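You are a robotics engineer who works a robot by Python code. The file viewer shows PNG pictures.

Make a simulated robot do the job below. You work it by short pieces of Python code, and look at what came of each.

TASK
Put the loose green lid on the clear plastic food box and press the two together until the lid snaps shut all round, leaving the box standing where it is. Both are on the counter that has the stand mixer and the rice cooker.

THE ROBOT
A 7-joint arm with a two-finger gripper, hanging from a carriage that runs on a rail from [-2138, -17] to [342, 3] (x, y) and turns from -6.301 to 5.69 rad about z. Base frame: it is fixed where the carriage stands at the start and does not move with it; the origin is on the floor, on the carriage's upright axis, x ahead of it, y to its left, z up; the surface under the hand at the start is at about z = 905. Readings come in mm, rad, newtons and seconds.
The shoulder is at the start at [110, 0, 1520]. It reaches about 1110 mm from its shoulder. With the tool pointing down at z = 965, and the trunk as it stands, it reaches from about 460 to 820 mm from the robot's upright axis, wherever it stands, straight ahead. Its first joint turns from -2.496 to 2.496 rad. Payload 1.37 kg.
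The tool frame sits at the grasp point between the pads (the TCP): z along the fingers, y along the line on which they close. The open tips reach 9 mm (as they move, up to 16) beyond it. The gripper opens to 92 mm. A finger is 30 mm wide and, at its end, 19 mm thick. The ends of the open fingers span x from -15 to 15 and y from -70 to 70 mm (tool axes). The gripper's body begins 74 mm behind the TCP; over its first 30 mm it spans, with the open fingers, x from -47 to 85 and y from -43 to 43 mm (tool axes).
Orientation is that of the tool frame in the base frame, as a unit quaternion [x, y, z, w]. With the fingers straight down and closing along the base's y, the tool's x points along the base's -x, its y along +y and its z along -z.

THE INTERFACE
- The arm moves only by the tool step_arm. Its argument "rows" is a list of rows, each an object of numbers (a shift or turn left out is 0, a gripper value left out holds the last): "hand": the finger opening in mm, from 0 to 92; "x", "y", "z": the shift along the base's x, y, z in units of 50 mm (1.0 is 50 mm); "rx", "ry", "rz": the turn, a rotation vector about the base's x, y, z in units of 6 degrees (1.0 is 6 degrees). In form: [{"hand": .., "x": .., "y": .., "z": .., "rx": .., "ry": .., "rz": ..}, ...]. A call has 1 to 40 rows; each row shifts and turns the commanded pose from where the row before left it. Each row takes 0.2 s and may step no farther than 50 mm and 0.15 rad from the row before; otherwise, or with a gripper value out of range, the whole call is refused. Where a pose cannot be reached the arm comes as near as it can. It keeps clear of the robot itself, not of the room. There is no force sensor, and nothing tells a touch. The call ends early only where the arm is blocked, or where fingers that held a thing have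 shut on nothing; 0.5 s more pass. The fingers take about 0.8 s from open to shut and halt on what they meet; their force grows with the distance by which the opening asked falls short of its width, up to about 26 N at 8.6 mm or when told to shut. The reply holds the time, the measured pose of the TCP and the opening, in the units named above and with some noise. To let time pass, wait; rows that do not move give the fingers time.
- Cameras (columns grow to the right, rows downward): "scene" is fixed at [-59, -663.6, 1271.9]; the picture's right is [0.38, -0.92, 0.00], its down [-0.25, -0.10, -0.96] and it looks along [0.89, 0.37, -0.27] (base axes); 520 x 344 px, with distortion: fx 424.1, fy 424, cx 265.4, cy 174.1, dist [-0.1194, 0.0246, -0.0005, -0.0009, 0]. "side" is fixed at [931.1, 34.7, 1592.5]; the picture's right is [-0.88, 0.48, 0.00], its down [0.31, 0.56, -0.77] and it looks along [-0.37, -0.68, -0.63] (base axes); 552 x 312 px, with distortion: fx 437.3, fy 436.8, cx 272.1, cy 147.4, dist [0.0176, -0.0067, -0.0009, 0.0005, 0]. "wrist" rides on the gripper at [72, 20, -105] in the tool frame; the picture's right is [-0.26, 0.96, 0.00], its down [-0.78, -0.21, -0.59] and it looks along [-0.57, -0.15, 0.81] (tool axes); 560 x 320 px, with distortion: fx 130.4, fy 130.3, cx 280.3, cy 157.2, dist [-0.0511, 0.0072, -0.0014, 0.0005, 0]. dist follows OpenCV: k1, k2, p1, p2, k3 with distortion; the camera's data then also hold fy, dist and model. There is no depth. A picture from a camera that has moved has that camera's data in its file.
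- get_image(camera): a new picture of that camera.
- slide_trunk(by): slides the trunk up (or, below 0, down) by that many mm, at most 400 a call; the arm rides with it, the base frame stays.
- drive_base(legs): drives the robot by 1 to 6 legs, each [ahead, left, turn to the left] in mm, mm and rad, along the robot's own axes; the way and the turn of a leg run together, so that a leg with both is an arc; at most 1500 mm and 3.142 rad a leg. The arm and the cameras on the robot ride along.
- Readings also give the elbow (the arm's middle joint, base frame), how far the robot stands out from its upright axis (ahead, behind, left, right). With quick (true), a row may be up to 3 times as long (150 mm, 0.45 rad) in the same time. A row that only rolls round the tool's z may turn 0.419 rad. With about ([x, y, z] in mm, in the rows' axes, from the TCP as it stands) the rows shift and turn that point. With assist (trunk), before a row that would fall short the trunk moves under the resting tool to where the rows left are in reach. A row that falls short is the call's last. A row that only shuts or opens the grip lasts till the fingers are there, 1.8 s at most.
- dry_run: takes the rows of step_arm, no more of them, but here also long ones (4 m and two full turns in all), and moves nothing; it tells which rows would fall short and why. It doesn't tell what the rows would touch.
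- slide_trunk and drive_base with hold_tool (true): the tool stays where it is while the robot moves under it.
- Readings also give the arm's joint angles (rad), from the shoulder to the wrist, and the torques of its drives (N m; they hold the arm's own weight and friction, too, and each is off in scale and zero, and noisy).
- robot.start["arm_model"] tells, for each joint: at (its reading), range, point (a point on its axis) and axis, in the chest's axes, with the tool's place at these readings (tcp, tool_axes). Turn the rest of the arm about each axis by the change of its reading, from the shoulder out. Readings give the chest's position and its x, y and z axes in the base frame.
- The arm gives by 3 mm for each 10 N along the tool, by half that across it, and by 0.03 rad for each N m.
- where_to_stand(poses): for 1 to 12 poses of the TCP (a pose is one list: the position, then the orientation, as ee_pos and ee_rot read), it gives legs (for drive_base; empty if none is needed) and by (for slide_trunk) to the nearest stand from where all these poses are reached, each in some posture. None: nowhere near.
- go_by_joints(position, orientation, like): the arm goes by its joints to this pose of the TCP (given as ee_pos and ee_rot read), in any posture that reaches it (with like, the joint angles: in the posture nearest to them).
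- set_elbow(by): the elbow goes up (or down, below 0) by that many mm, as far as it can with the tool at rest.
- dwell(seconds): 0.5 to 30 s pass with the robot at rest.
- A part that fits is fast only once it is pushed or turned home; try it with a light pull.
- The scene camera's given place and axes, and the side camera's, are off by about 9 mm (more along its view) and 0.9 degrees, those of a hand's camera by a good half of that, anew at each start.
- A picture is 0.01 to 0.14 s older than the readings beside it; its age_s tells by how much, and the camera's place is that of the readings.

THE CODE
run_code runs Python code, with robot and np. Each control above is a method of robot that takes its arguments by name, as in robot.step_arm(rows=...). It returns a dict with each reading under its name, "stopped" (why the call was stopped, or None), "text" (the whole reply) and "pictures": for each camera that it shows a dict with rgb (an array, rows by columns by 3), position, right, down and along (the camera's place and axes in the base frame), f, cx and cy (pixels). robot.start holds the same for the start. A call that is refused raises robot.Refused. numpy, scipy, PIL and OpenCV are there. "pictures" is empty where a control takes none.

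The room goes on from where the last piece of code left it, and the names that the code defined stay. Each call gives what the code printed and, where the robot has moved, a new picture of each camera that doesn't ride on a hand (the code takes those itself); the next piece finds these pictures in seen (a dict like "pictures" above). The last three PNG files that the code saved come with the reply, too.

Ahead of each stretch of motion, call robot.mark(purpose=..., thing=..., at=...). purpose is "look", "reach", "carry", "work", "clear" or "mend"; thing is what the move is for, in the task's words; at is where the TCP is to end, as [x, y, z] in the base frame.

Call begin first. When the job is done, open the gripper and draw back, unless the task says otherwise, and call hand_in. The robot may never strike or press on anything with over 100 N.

Request:
begin()

```text
The code runs in /workdir/runs/start0.
time: 0.0
ee_pos: [594.2, -534.2, 1189.3]
ee_rot: [0.0, 1.0, 0.0, 0.001]
gripper_width: 91.8
joint angles: [0.827, 0.541, 0.005, 0.108, 0.0, -0.684, -0.836]
joint torques: [1.88, 24.34, -1.0, 2.7, 0.01, -0.33, -0.14]
elbow: [442.9, -364.6, 1410.2]
trunk travel left (down, up): [-352.0, 229.0]
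robot x, y, heading: [1.4, 1.8, 0.003]
stands out: [662.0, 140.0, 109.0, 605.0]
chest position: [-1.0, 1.0, 1435.9]
chest axes: [[1.0, 0.0, 0.0], [0.0, 1.0, 0.0], [0.0, 0.0, 1.0]]
at 0 s; pictures: scene, side
```

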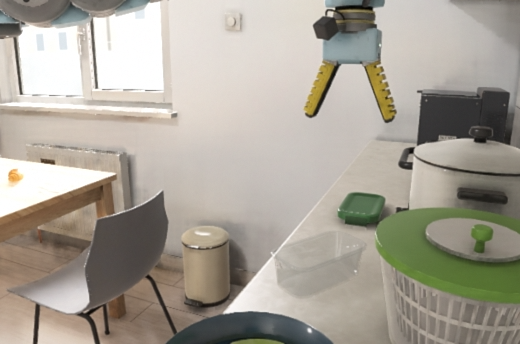

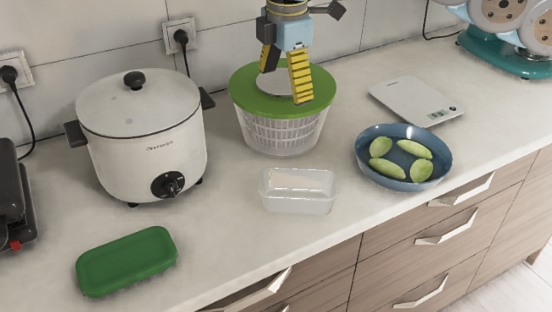

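```python
from PIL import Image
import cv2, json
print({k:(v if k not in('pictures',) else None) for k,v in robot.start.items()})
P={}
for c in ['scene','side','wrist']:
    r=robot.get_image(camera=c)
    p=r['pictures'][c]; P[c]=p
    print(c,{k:v for k,v in p.items() if k!='rgb'})
    im=Image.fromarray(p['rgb']); im.resize((im.width*3,im.height*3),Image.LANCZOS).save(c+'.png')
```

```text
{'stopped': None, 'text': 'time: 0.0\nee_pos: [594.2, -534.2, 1189.3]\nee_rot: [0.0, 1.0, 0.0, 0.001]\ngripper_width: 91.8\njoint angles: [0.827, 0.541, 0.005, 0.108, 0.0, -0.684, -0.836]\njoint torques: [1.88, 24.34, -1.0, 2.7, 0.01, -0.33, -0.14]\nelbow: [442.9, -364.6, 1410.2]\ntrunk travel left (down, up): [-352.0, 229.0]\nrobot x, y, heading: [1.4, 1.8, 0.003]\nstands out: [662.0, 140.0, 109.0, 605.0]\nchest position: [-1.0, 1.0, 1435.9]\nchest axes: [[1.0, 0.0, 0.0], [0.0, 1.0, 0.0], [0.0, 0.0, 1.0]]', 'time': 0.0, 'ee_pos': [594.2, -534.2, 1189.3], 'ee_rot': [0.0, 1.0, 0.0, 0.001], 'gripper_width': 91.8, 'joint angles': [0.827, 0.541, 0.005, 0.108, 0.0, -0.684, -0.836], 'joint torques': [1.88, 24.34, -1.0, 2.7, 0.01, -0.33, -0.14], 'elbow': [442.9, -364.6, 1410.2], 'trunk travel left (down, up)': [-352.0, 229.0], 'robot x, y, heading': [1.4, 1.8, 0.003], 'stands out': [662.0, 140.0, 109.0, 605.0], 'chest position': [-1.0, 1.0, 1435.9], 'chest axes': [[1.0, 0.0, 0.0], [0.0, 1.0, 0.0], [0.0, 0.0, 1.0]], 'pictures': None, 'arm_model': {'at': [0.82729, 0.54105, 0.00454, 0.10751, -0.00035, -0.68434, -0.83671], 'range': [[-2.46091, 2.46091], [-0.41888, 0.64577], [-0.62832, 0.62832], [-0.29671, 0.64577], [-2.86234, 2.86234], [-0.68068, 0.68068], [-3.00197, 3.00197]], 'point': [[110.0, 0.0, 85.0], [174.5, -70.2, -90.4], [266.4, -170.6, -83.3], [443.7, -367.1, -26.0], [484.2, -411.9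, 5.6], [593.9, -533.6, -32.6], [593.9, -533.6, -92.6]], 'axis': [[0.0, 0.0, -1.0], [-2.2084, -2.0305, 0.0], [0.0705, -0.0767, -1.9973], [-2.9694, -2.68, -0.0019], [0.5934, -0.6578, 0.4638], [-2.2275, -2.0096, -0.0003], [0.0002, -0.0001, -1.0]], 'slides': [False, False, False, False, False, False, False], 'tcp': [594.0, -533.6, -245.6], 'tool_axes': [[-1.0, 0.0001, -0.0002], [0.0001, 1.0, -0.0001], [0.0002, -0.0001, -1.0]]}}
scene {'position': array([ -59. , -663.6, 1271.9]), 'right': array([ 0.383 , -0.9237,  0.    ]), 'down': array([-0.2465, -0.1022, -0.9637]), 'along': array([ 0.8902,  0.3691, -0.2669]), 'f': 424.1, 'cx': 265.4, 'cy': 174.1, 'fy': 424.0, 'dist': array([-0.1194,  0.0246, -0.0005, -0.0009,  0.    ]), 'model': 'radial', 'age_s': 0.107}
side {'position': array([ 931.1,   34.7, 1592.5]), 'right': array([-0.8765,  0.4814,  0.    ]), 'down': array([ 0.3056,  0.5563, -0.7728]), 'along': array([-0.372 , -0.6773, -0.6347]), 'f': 437.3, 'cx': 272.1, 'cy': 147.4, 'fy': 436.8, 'dist': array([ 0.0176, -0.0067, -0.0009,  0.0005,  0.    ]), 'model': 'radial', 'age_s': 0.088}
wrist {'position': array([ 521.6, -513.4, 1295.3]), 'right': array([0.2622, 0.965 , 0.0016]), 'down': array([ 0.779 , -0.2127,  0.5898]), 'along': array([ 0.5695, -0.1534, -0.8076]), 'f': 130.4, 'cx': 280.3, 'cy': 157.2, 'fy': 130.3, 'dist': array([-0.0511,  0.0072, -0.0014,  0.0005,  0.    ]), 'model': 'radial', 'age_s': 0.088}
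at 0 s; pictures: scene.png, side.png, wrist.png
```

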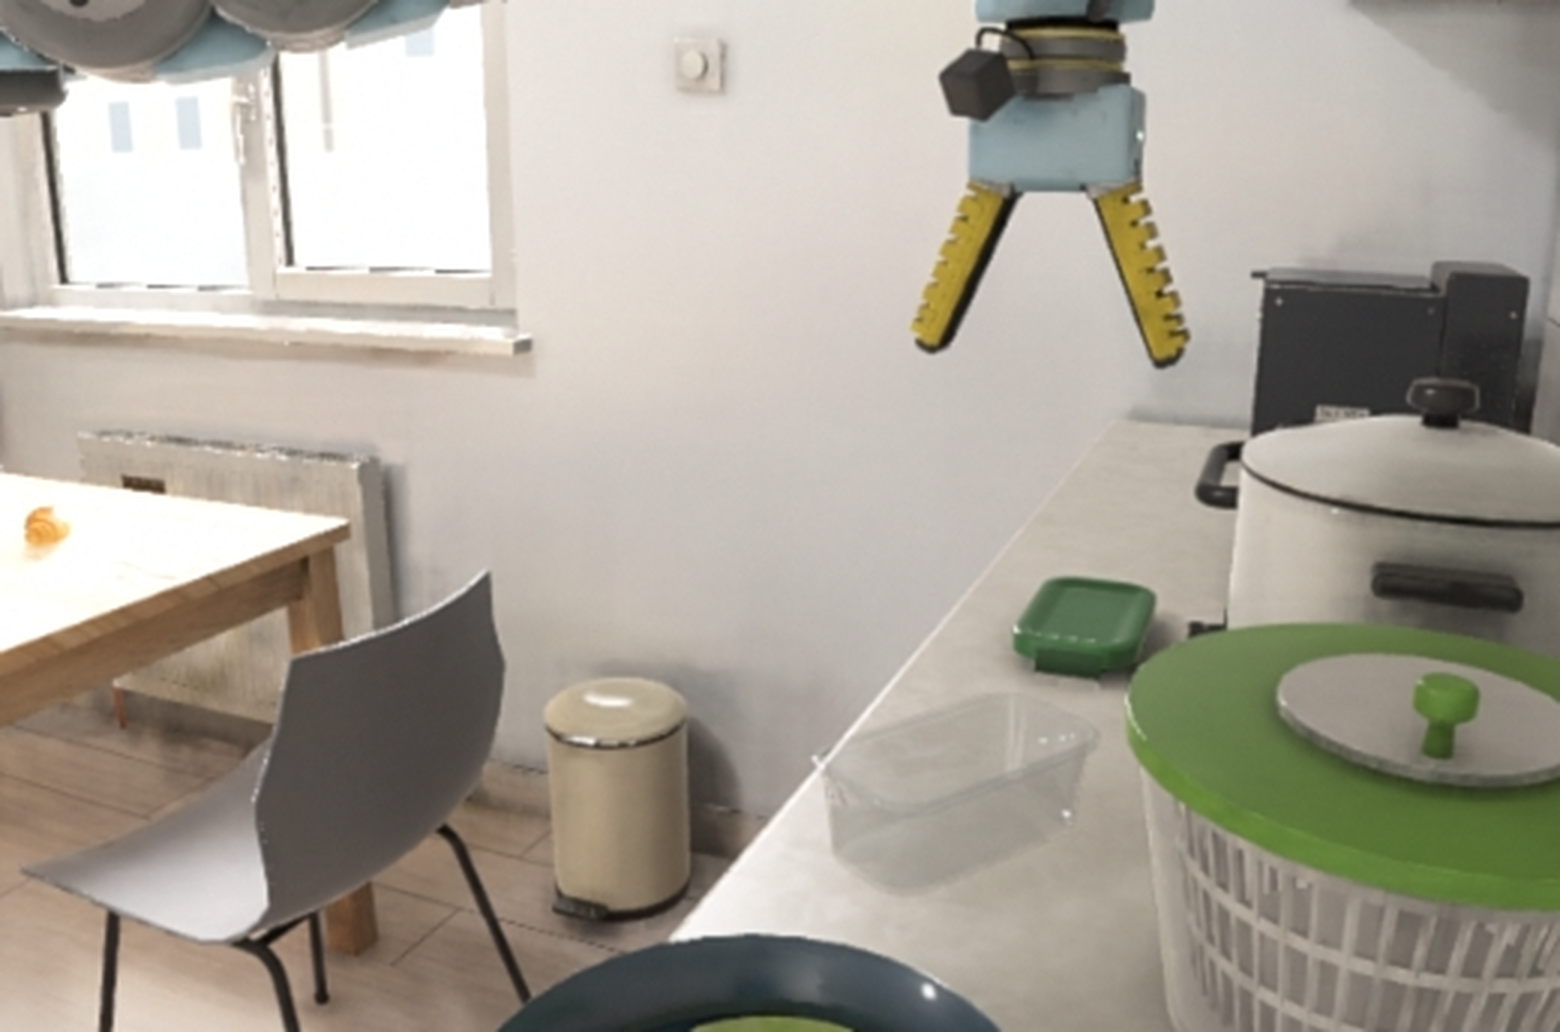

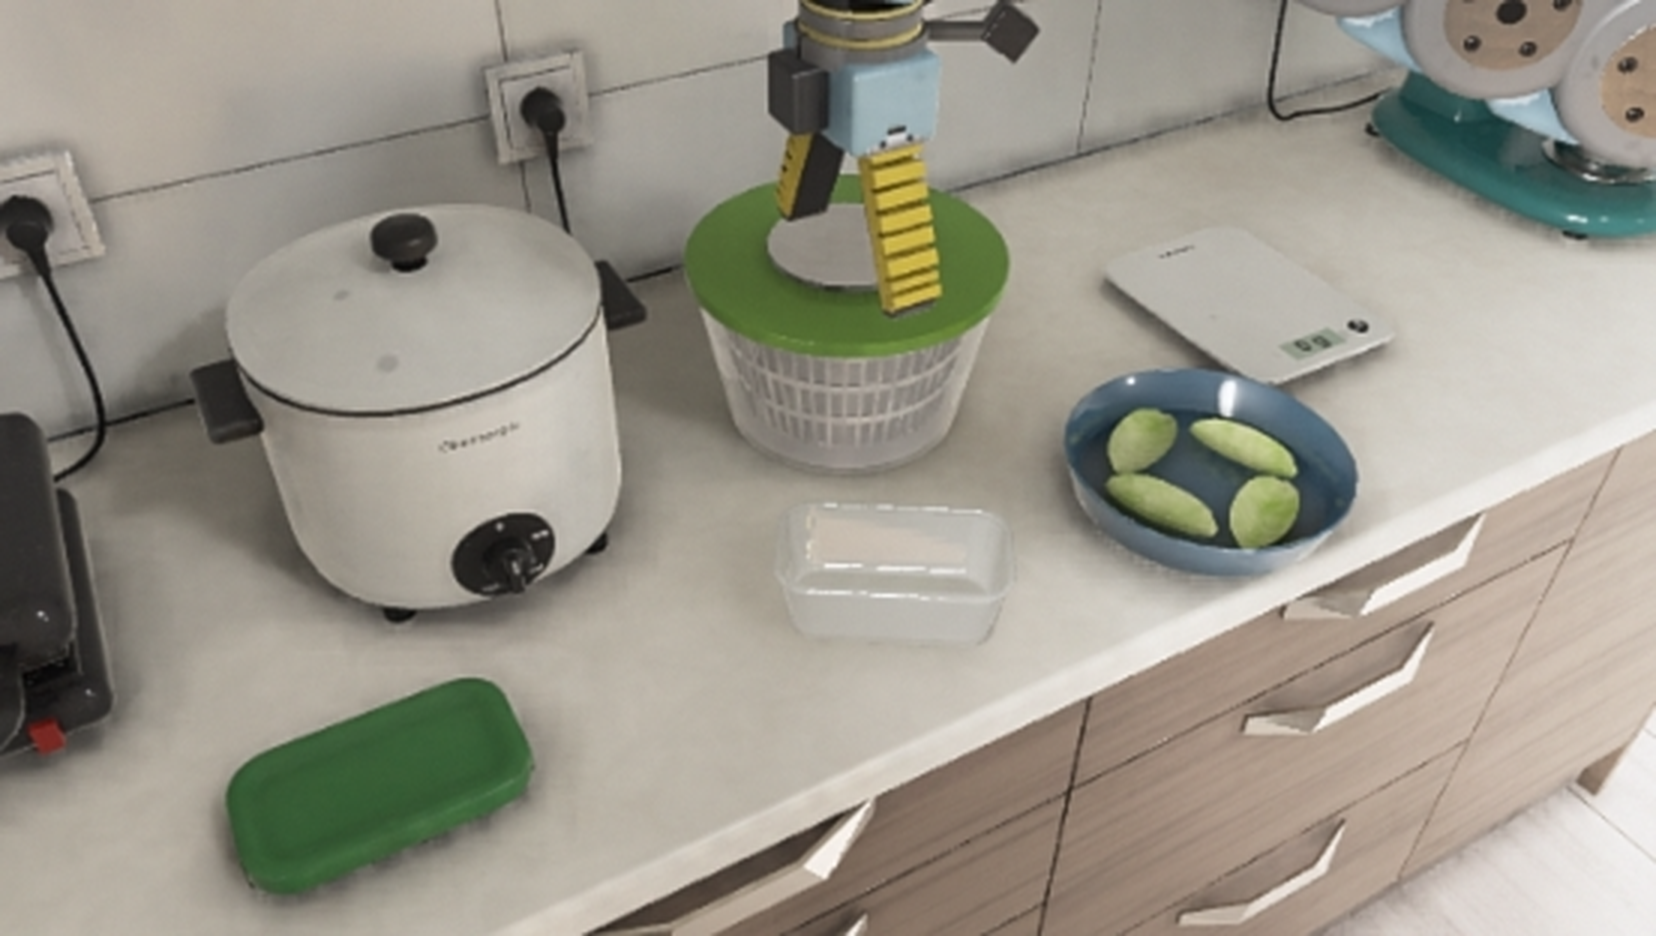

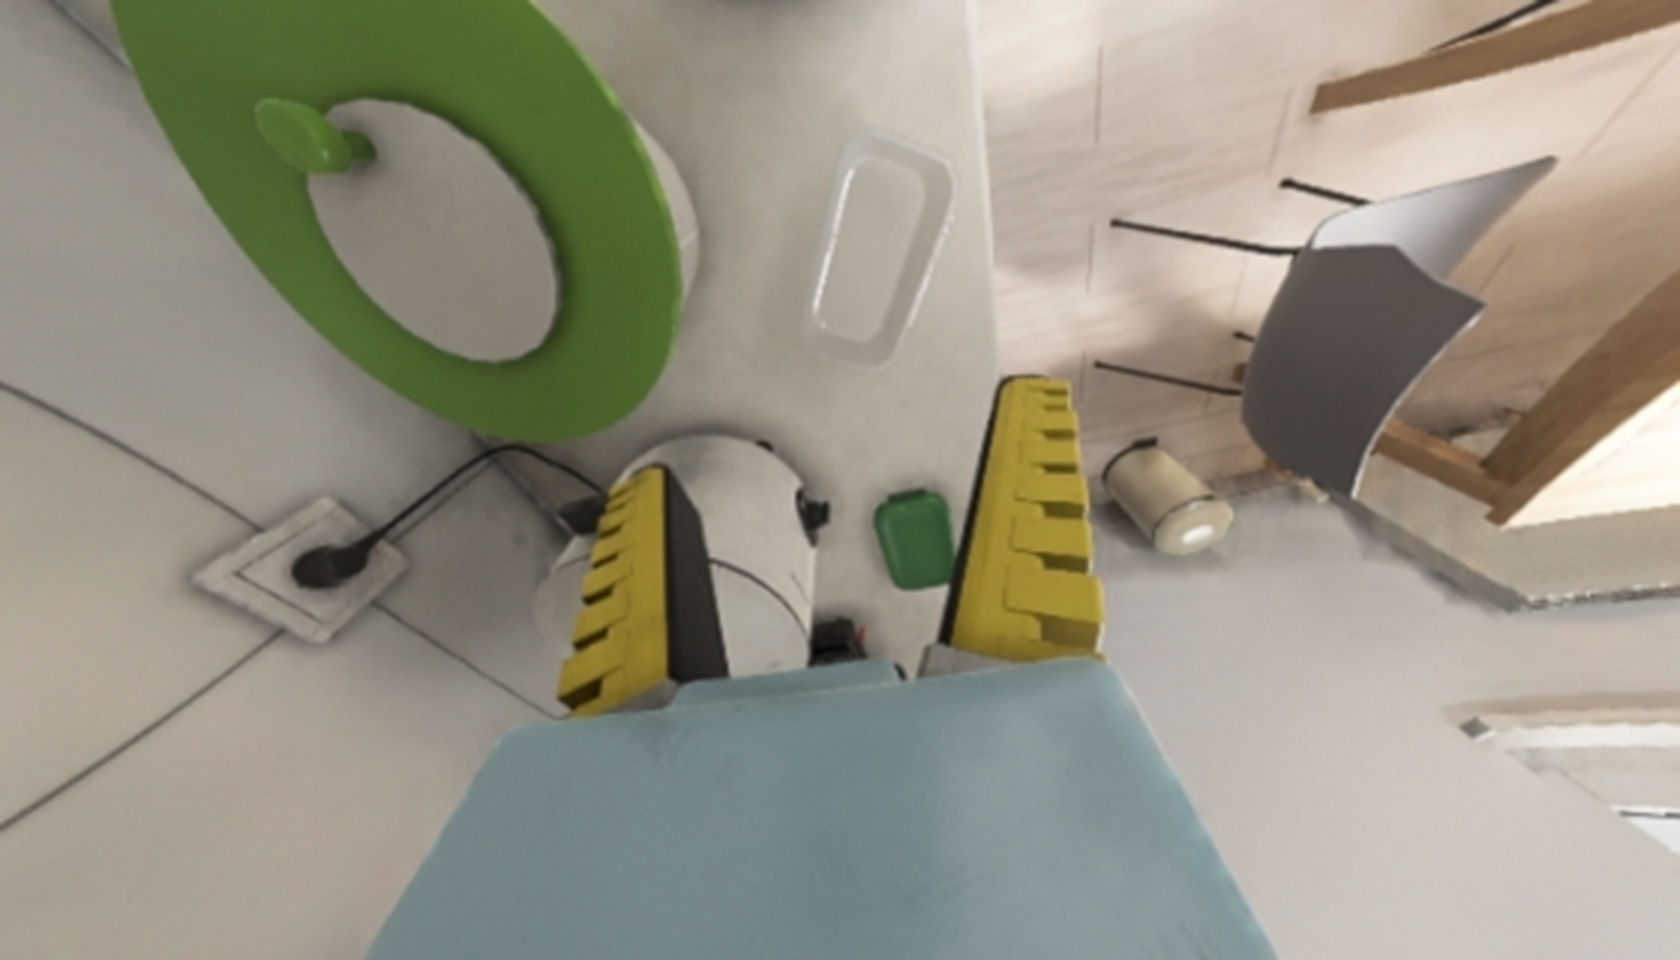

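```python
def grab(c,n=8):
    acc=[]
    for i in range(n):
        p=robot.get_image(camera=c)['pictures'][c]; acc.append(p['rgb'].astype(np.float32))
    p=dict(p); p['rgb']=np.mean(acc,0); p['sd']=np.std(acc,0).mean()
    return p
def crop(p,box,s,name=None,gain=None):
    x0,y0,x1,y1=box
    a=np.asarray(p['rgb'],np.float32)[y0:y1,x0:x1]
    if gain:
        lo,hi=gain; a=(a-lo)/(hi-lo)*255
    a=cv2.resize(a,None,fx=s,fy=s,interpolation=cv2.INTER_CUBIC)
    a=np.clip(a,0,255).astype(np.uint8)
    if name: Image.fromarray(a).save(name)
    return a
def K(p): return np.array([[p['f'],0,p['cx']],[0,p['fy'],p['cy']],[0,0,1.]])
def RR(p):
    M=np.array([p['right'],p['down'],p['along']],float); u,s,v=np.linalg.svd(M); return u@v
def proj(p,X):
    X=np.atleast_2d(np.asarray(X,float)); Xc=(X-p['position'])@RR(p).T
    return cv2.projectPoints(Xc,np.zeros(3),np.zeros(3),K(p),np.asarray(p['dist'],float))[0].reshape(-1,2)
def ray(p,uv):
    uv=np.asarray(uv,float).reshape(-1,1,2)
    n=cv2.undistortPointsIter(uv,K(p),np.asarray(p['dist'],float),None,None,(3,100,1e-9)).reshape(-1,2)
    d=np.c_[n,np.ones(len(n))]@RR(p); return d/np.linalg.norm(d,axis=1)[:,None]
def onz(p,uv,z):
    d=ray(p,uv); t=(z-p['position'][2])/d[:,2]; return p['position']+d*t[:,None]
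def tri(obs):
    A=np.zeros((3,3));b=np.zeros(3)
    for p,uv in obs:
        d=ray(p,uv)[0];M=np.eye(3)-np.outer(d,d);A+=M;b+=M@p['position']
    X=np.linalg.solve(A,b); return X,[proj(p,X)[0]-uv for p,uv in obs]
P0={c:grab(c,12) for c in ['scene','side','wrist']}
print([P0[c]['sd'] for c in P0])
crop(P0['side'],(60,210,200,310),10,'a.png')
crop(P0['scene'],(325,180,400,235),16,'b.png')
crop(P0['wrist'],(275,150,335,210),16,'c.png')
```

```text
[np.float32(0.71768445), np.float32(0.72067916), np.float32(5.4167085)]
at 0 s; pictures: a.png, b.png, c.png
```

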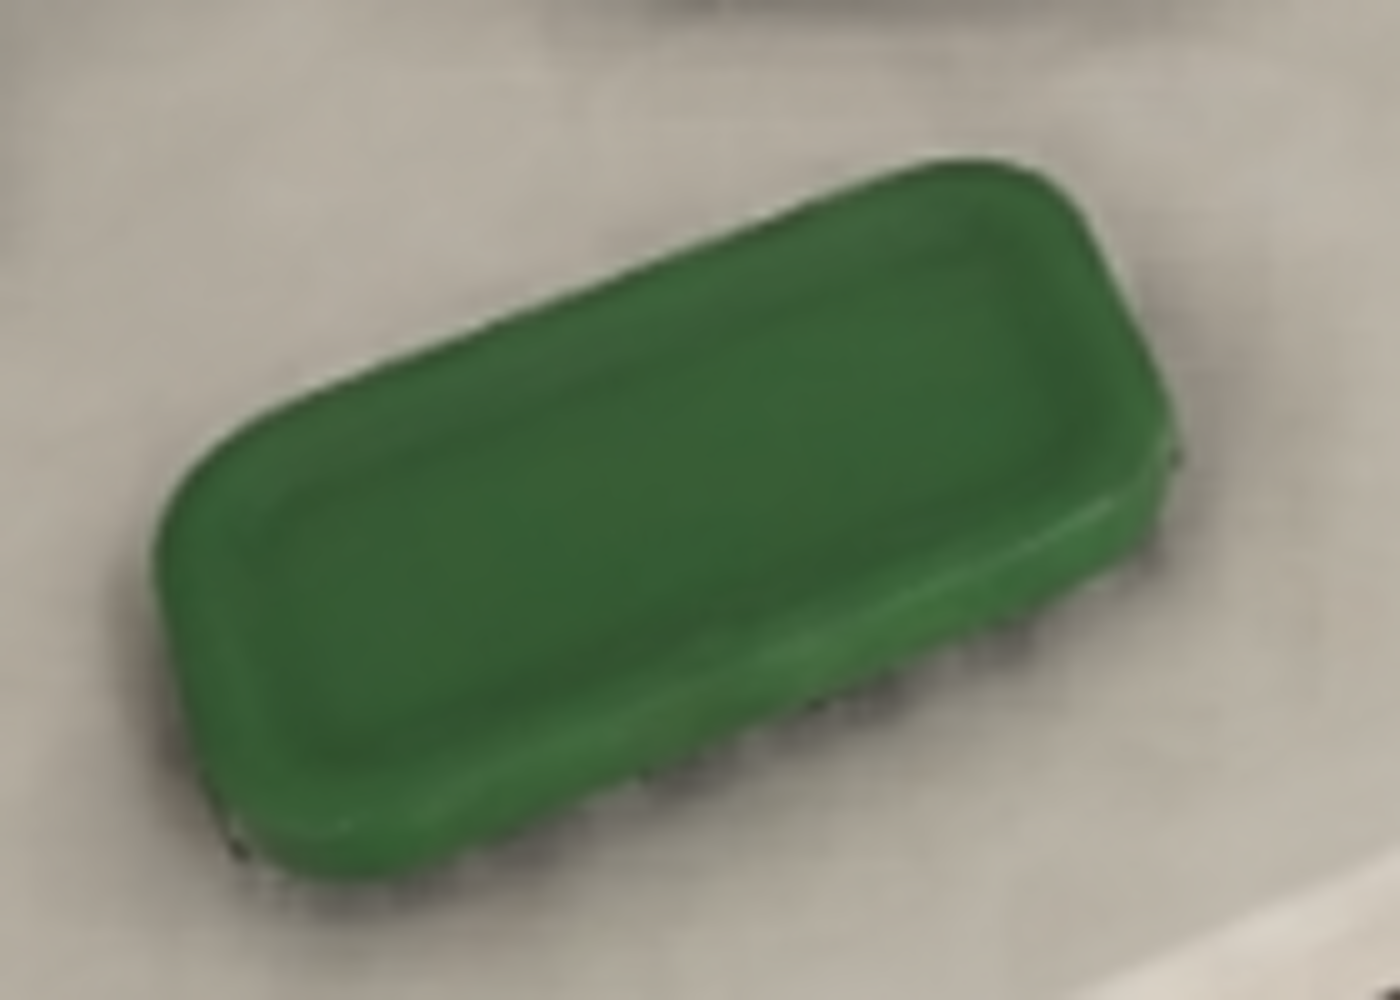

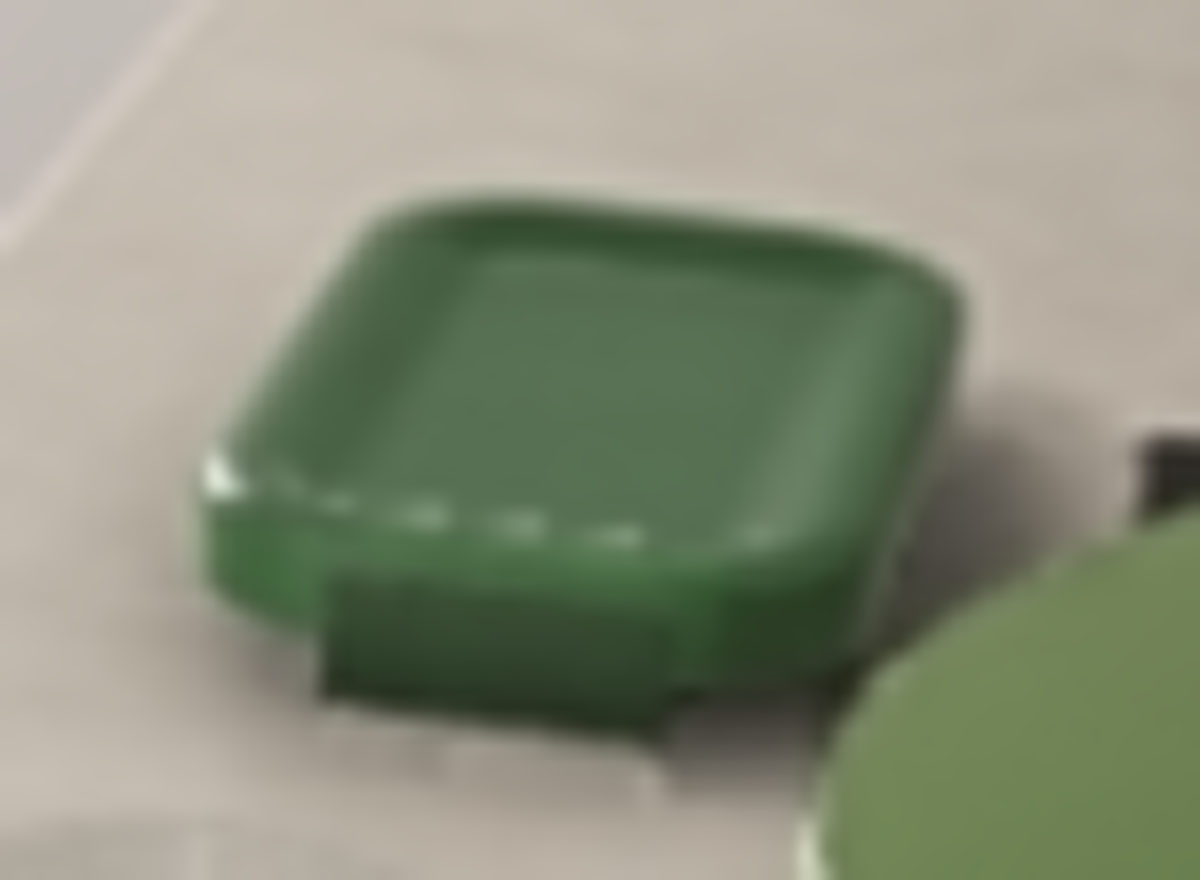

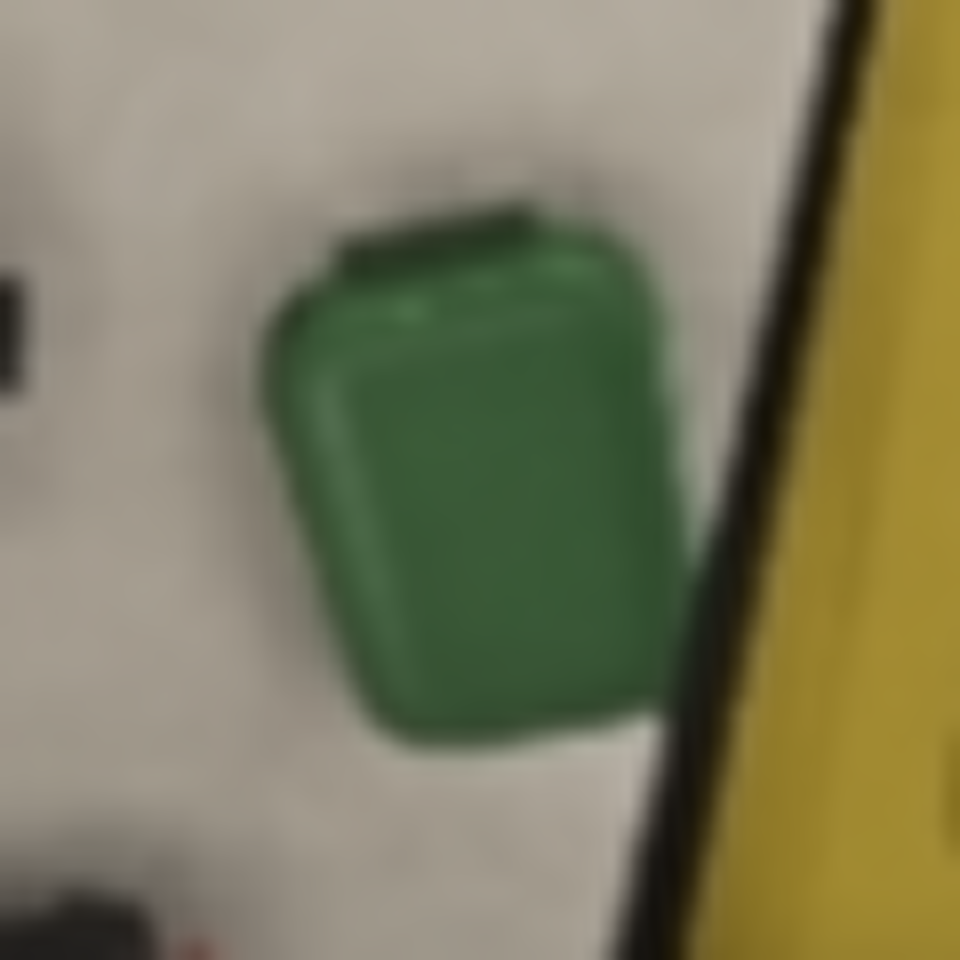

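```python
crop(P0['side'],(245,155,350,225),14,'a.png',gain=(120,230))
crop(P0['scene'],(260,220,380,305),12,'b.png',gain=(120,230))
crop(P0['wrist'],(255,35,330,130),12,'c.png',gain=(110,220))
```

```text
at 0 s; pictures: a.png, b.png, c.png
```

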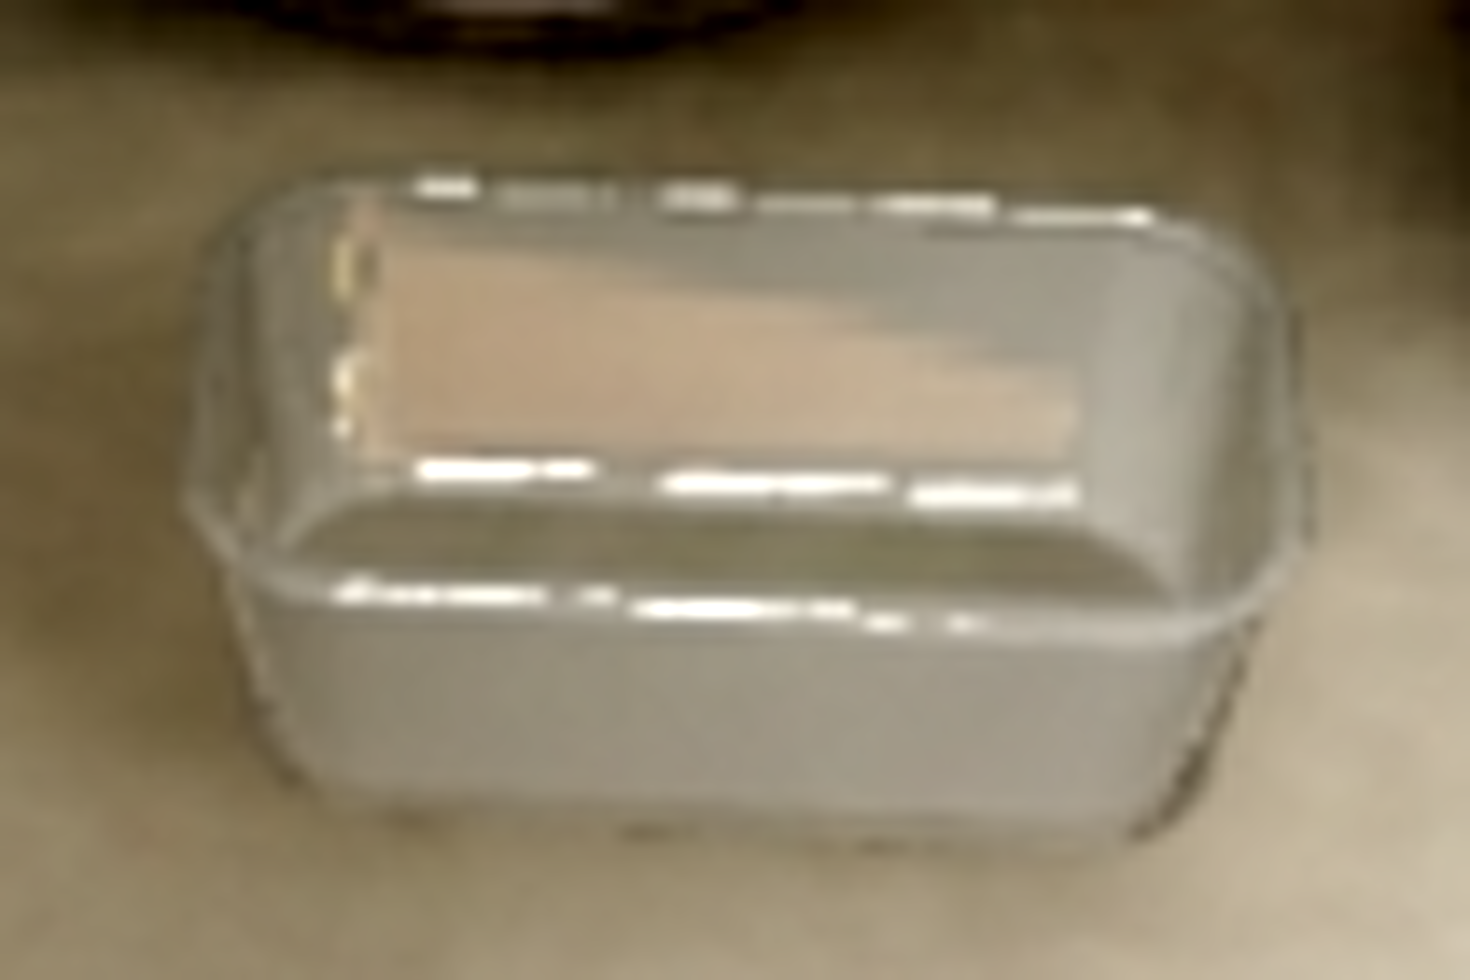

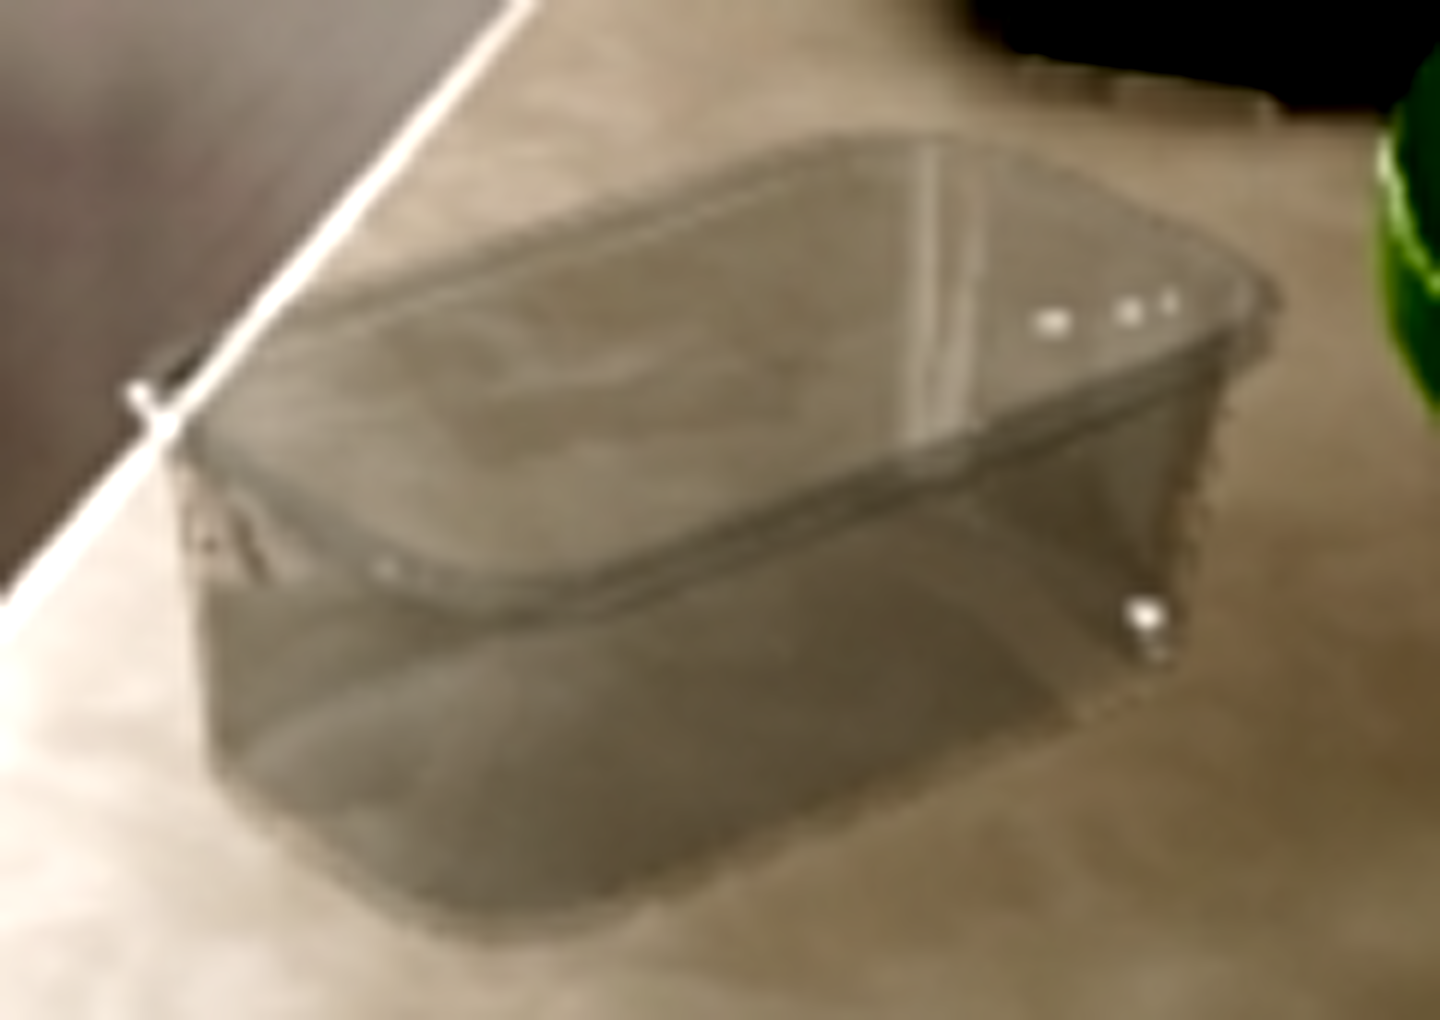

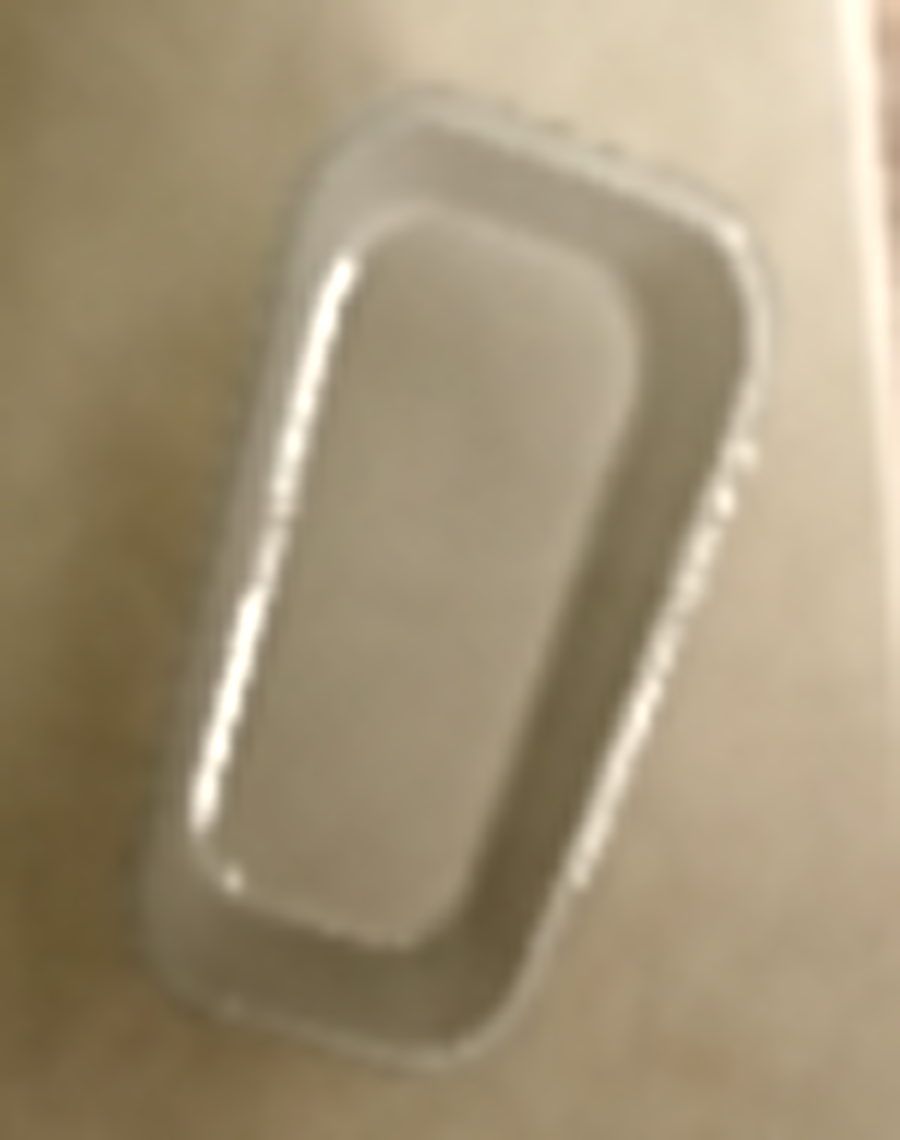

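```python
def uc(pts,box,s): # crop px -> image px
    return (np.asarray(pts,float)+0.5)/s-0.5+np.array(box[:2])
rim={'side':uc([(450,178),(700,188),(930,197),(1130,207),(1230,240),(1285,320),(1305,450),(1305,540),(1270,605),(1190,645),(1000,640),(700,622),(400,607),(280,595),(205,540),(182,480),(195,350),(215,250),(270,195),(350,175)],(245,155),14),
'scene':uc([(125,400),(170,350),(350,295),(600,205),(820,138),(920,128),(1020,150),(1150,215),(1250,265),(1282,305)],(260,220),12),
'wrist':uc([(430,88),(560,135),(690,190),(750,240),(772,330),(755,460),(670,690),(590,880),(520,1020),(450,1068),(330,1050),(210,1015),(150,960),(140,880),(180,690),(235,430),(290,210),(350,120)],(255,35),12)}
for z in [905,950,960,970]:
    print(z)
    for c in ['side','wrist']:
        X=onz(P0[c],rim[c],z); print(c,cv2.minAreaRect(X[:,:2].astype(np.float32)))
def greenmask(p,box,s=8):
    a=crop(p,box,s).astype(np.float32)
    return a
lidtop=uc([(155,560),(190,470),(280,405),(600,280),(900,165),(990,155),(1070,205),(1170,400),(1165,450),(1110,505),(800,650),(430,810),(330,830),(230,790),(185,690)],(60,210),10)
for z in [915,920,925,930]:
    print(z,cv2.minAreaRect(onz(P0['side'],lidtop,z)[:,:2].astype(np.float32)))
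print(tri([(P0['scene'],uc([322,700],(325,180),16)),(P0['wrist'],uc([535,205],(275,150),16))]))
print(tri([(P0['scene'],uc([665,745],(325,180),16)),(P0['wrist'],uc([335,240],(275,150),16))]))
tcp=np.array(robot.start['ee_pos'])
for c in ['scene','side','wrist']:
    print(c,proj(P0[c],[tcp+[x,y,-9] for x in(-15,15) for y in (-58,58)])*3+1)
```

```text
905
side ((538.40576171875, -560.3060302734375), (101.15547180175781, 178.7080078125), 56.94070053100586)
wrist ((584.2376708984375, -500.42547607421875), (108.01318359375, 191.16195678710938), 59.47795867919922)
950
side ((564.109375, -521.360107421875), (94.5344009399414, 167.01071166992188), 56.940731048583984)
wrist ((577.0156860351562, -501.9212951660156), (95.55972290039062, 169.1217803955078), 59.478004455566406)
960
side ((569.8212890625, -512.7055053710938), (93.06304168701172, 164.41140747070312), 56.94068145751953)
wrist ((575.410888671875, -502.2537536621094), (92.79225158691406, 164.2239532470703), 59.478004455566406)
970
side ((575.533203125, -504.05084228515625), (91.5916976928711, 161.81195068359375), 56.94071578979492)
wrist ((573.8060302734375, -502.586181640625), (90.02485656738281, 159.32611083984375), 59.47795867919922)
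915 ((927.9118041992188, -537.5311279296875), (174.2644805908203, 102.00636291503906), 0.8670738339424133)
920 ((927.935302734375, -533.3079833984375), (172.97842407226562, 101.25355529785156), 0.8670616149902344)
925 ((927.9588623046875, -529.0848999023438), (171.6923065185547, 100.50074768066406), 0.8670772314071655)
930 ((927.982421875, -524.8616943359375), (170.40626525878906, 99.74788665771484), 0.867064893245697)
(array([ 847.70631348, -488.6919126 ,  904.23747512]), [array([ 1.41179035, -0.14392162]), array([ 0.75154244, -0.41257224])])
(array([ 844.111214  , -537.74978554,  906.23393576]), [array([ 1.06205989, -0.2132594 ]), array([ 0.53159573, -0.33736681])])
scene [[1159.60573499  368.18338788]
 [ 933.81519331  354.32321465]
 [1166.76057312  360.29225116]
 [ 949.58673079  347.35254834]]
side [[827.99481524 222.09803296]
 [928.36953948 313.21129406]
 [785.30957945 233.97498489]
 [882.60849756 327.76834404]]
wrist [[ 670.13250208  455.09434397]
 [1005.83944324  372.99666307]
 [ 708.34520424  515.57949385]
 [1007.98792811  451.30949728]]
at 0 s; pictures: none, as the robot has not moved
```

```python
from scipy.spatial.transform import Rotation as Rot
from scipy.optimize import least_squares
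from scipy.ndimage import map_coordinates, gaussian_filter
from scipy.spatial import ConvexHull
def lum(p): return p['rgb']@np.array([.299,.587,.114])
def lid_edge(p,box,step=12,w=2.5):
    s=8
    a=crop(p,box,s).astype(np.float32)
    g=((a[...,1]-a[...,0])>10)&(a[...,0]<100)&(a[...,2]>0.8*a[...,0])
    g=cv2.morphologyEx(g.astype(np.uint8),cv2.MORPH_CLOSE,np.ones((25,25),np.uint8))
    cs,_=cv2.findContours(g,cv2.RETR_EXTERNAL,cv2.CHAIN_APPROX_NONE)
    c=max(cs,key=cv2.contourArea)[:,0].astype(float)
    from scipy.ndimage import gaussian_filter1d
    c=gaussian_filter1d(c,10,axis=0,mode='wrap')
    t=np.roll(c,-3,0)-np.roll(c,3,0); t/=np.linalg.norm(t,axis=1)[:,None]
    n=np.c_[t[:,1],-t[:,0]]
    if np.mean(np.sum(n*(c-c.mean(0)),1))<0:n=-n
    c=uc(c,box,s)[::step];n=n[::step]
    L=lum(p);out=[]
    ts=np.arange(-w,w,.05)
    for ci,ni in zip(c,n):
        q=ci+ts[:,None]*ni
        v=map_coordinates(L,[q[:,1],q[:,0]],order=3);d=np.gradient(v)/.05
        k=np.argmax(d)
        if d[k]>20 and 0<k<len(ts)-1: out.append(q[k])
    return np.array(out)
boxes={'side':(60,210,200,310),'scene':(325,180,400,235),'wrist':(275,150,335,210)}
E0={c:lid_edge(P0[c],boxes[c]) for c in boxes}
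def show(p,box,s,name,pts=[],lines=[],gain=None):
    a=crop(p,box,s,gain=gain).copy()
    cols=[(255,0,0),(0,80,255),(255,255,0),(255,0,255),(0,255,255)]
    for i,l in enumerate(lines):
        q=((np.asarray(l)-box[:2]+.5)*s-.5)
        cv2.polylines(a,[np.round(q*16).astype(np.int32)],True,cols[(i+1)%5],1,cv2.LINE_AA,4)
    for q in pts:
        q=(np.asarray(q)-box[:2]+.5)*s-.5
        cv2.circle(a,(int(round(q[0])),int(round(q[1]))),3,cols[0],-1)
    if name: Image.fromarray(a).save(name)
    return a
for c,n,s in zip(boxes,'abc',[10,16,16]): show(P0[c],boxes[c],s,n+'.png',E0[c])
```

```text
at 0 s; pictures: a.png, b.png, c.png
```

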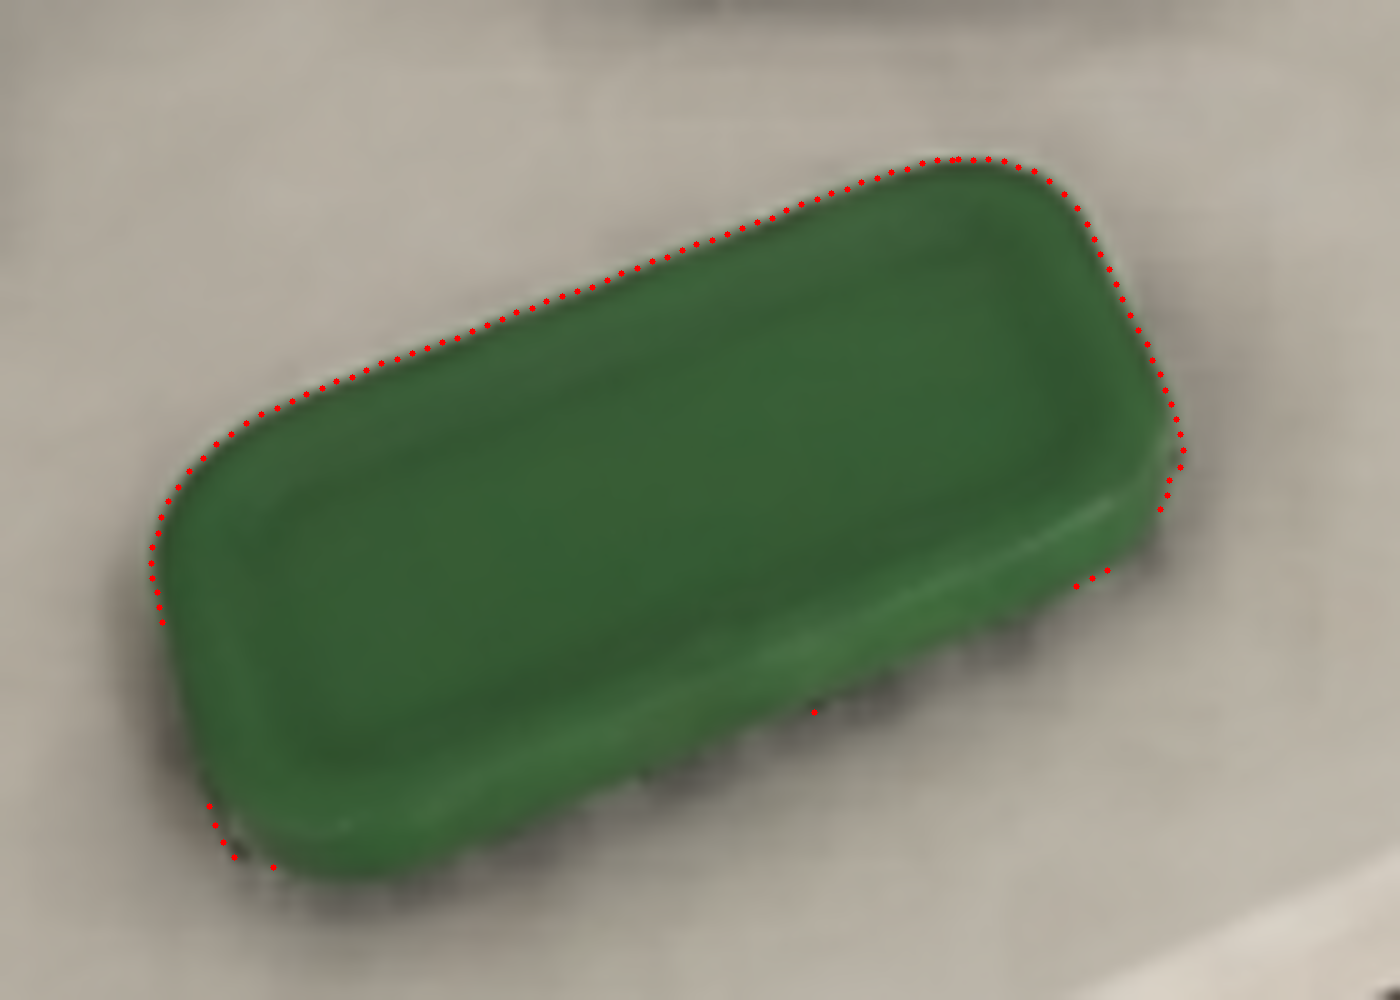

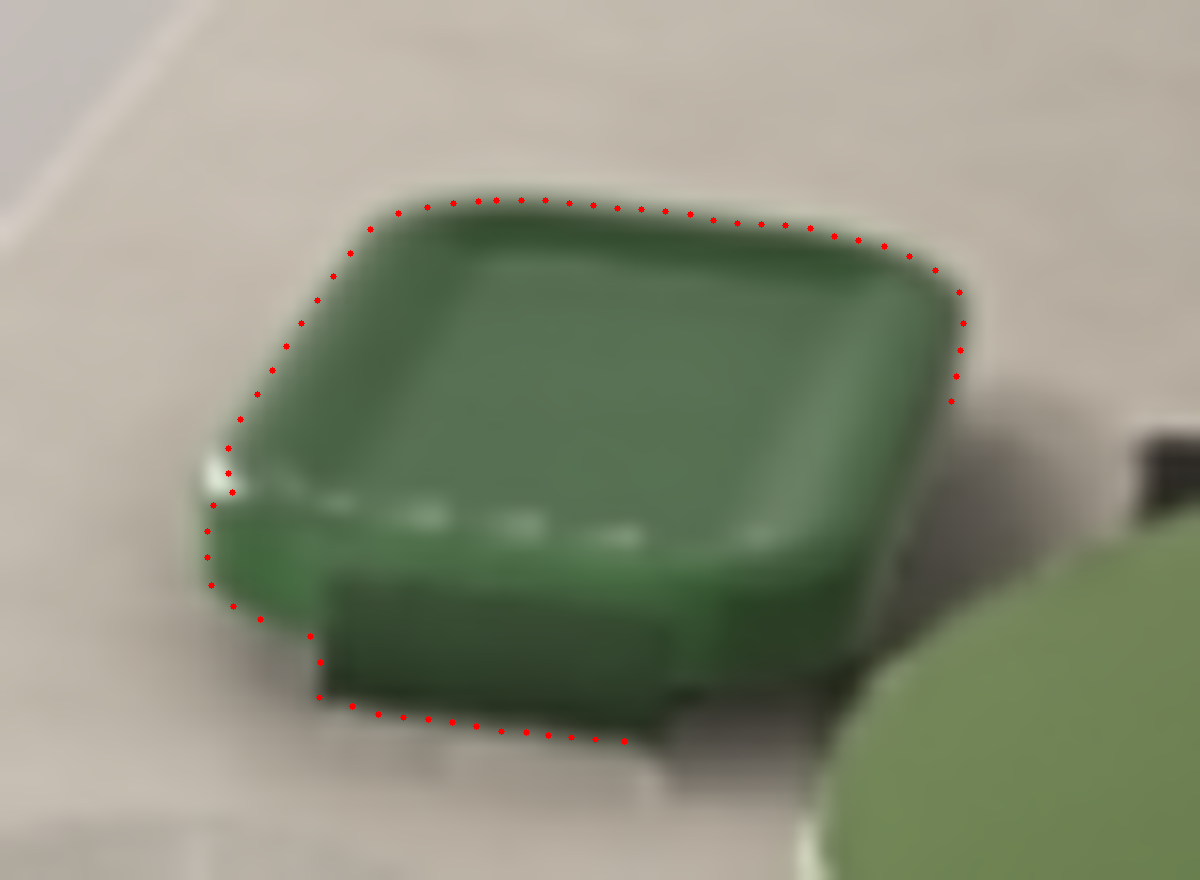

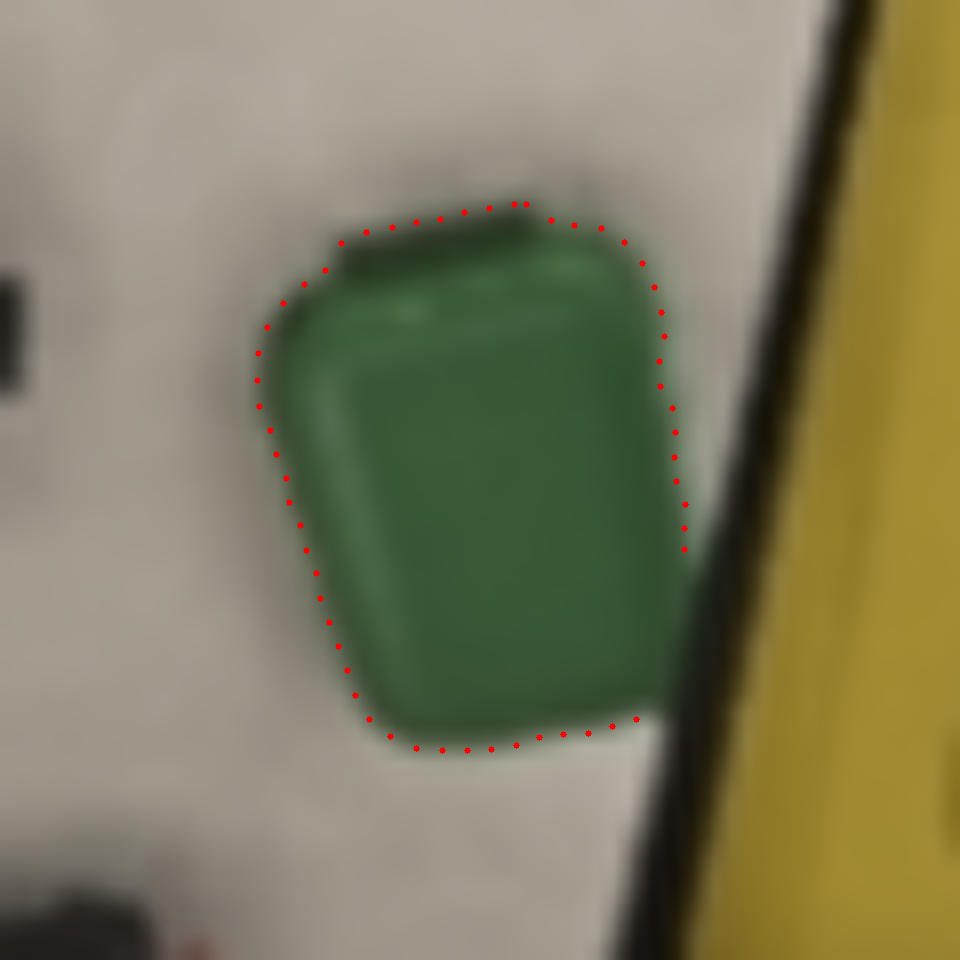

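```python
crop(P0['side'],(240,0,360,120),10,'a.png')
crop(P0['scene'],(290,0,410,130),10,'b.png')
crop(P0['wrist'],(170,110,390,250),7,'c.png')
```

```text
at 0 s; pictures: a.png, b.png, c.png
```

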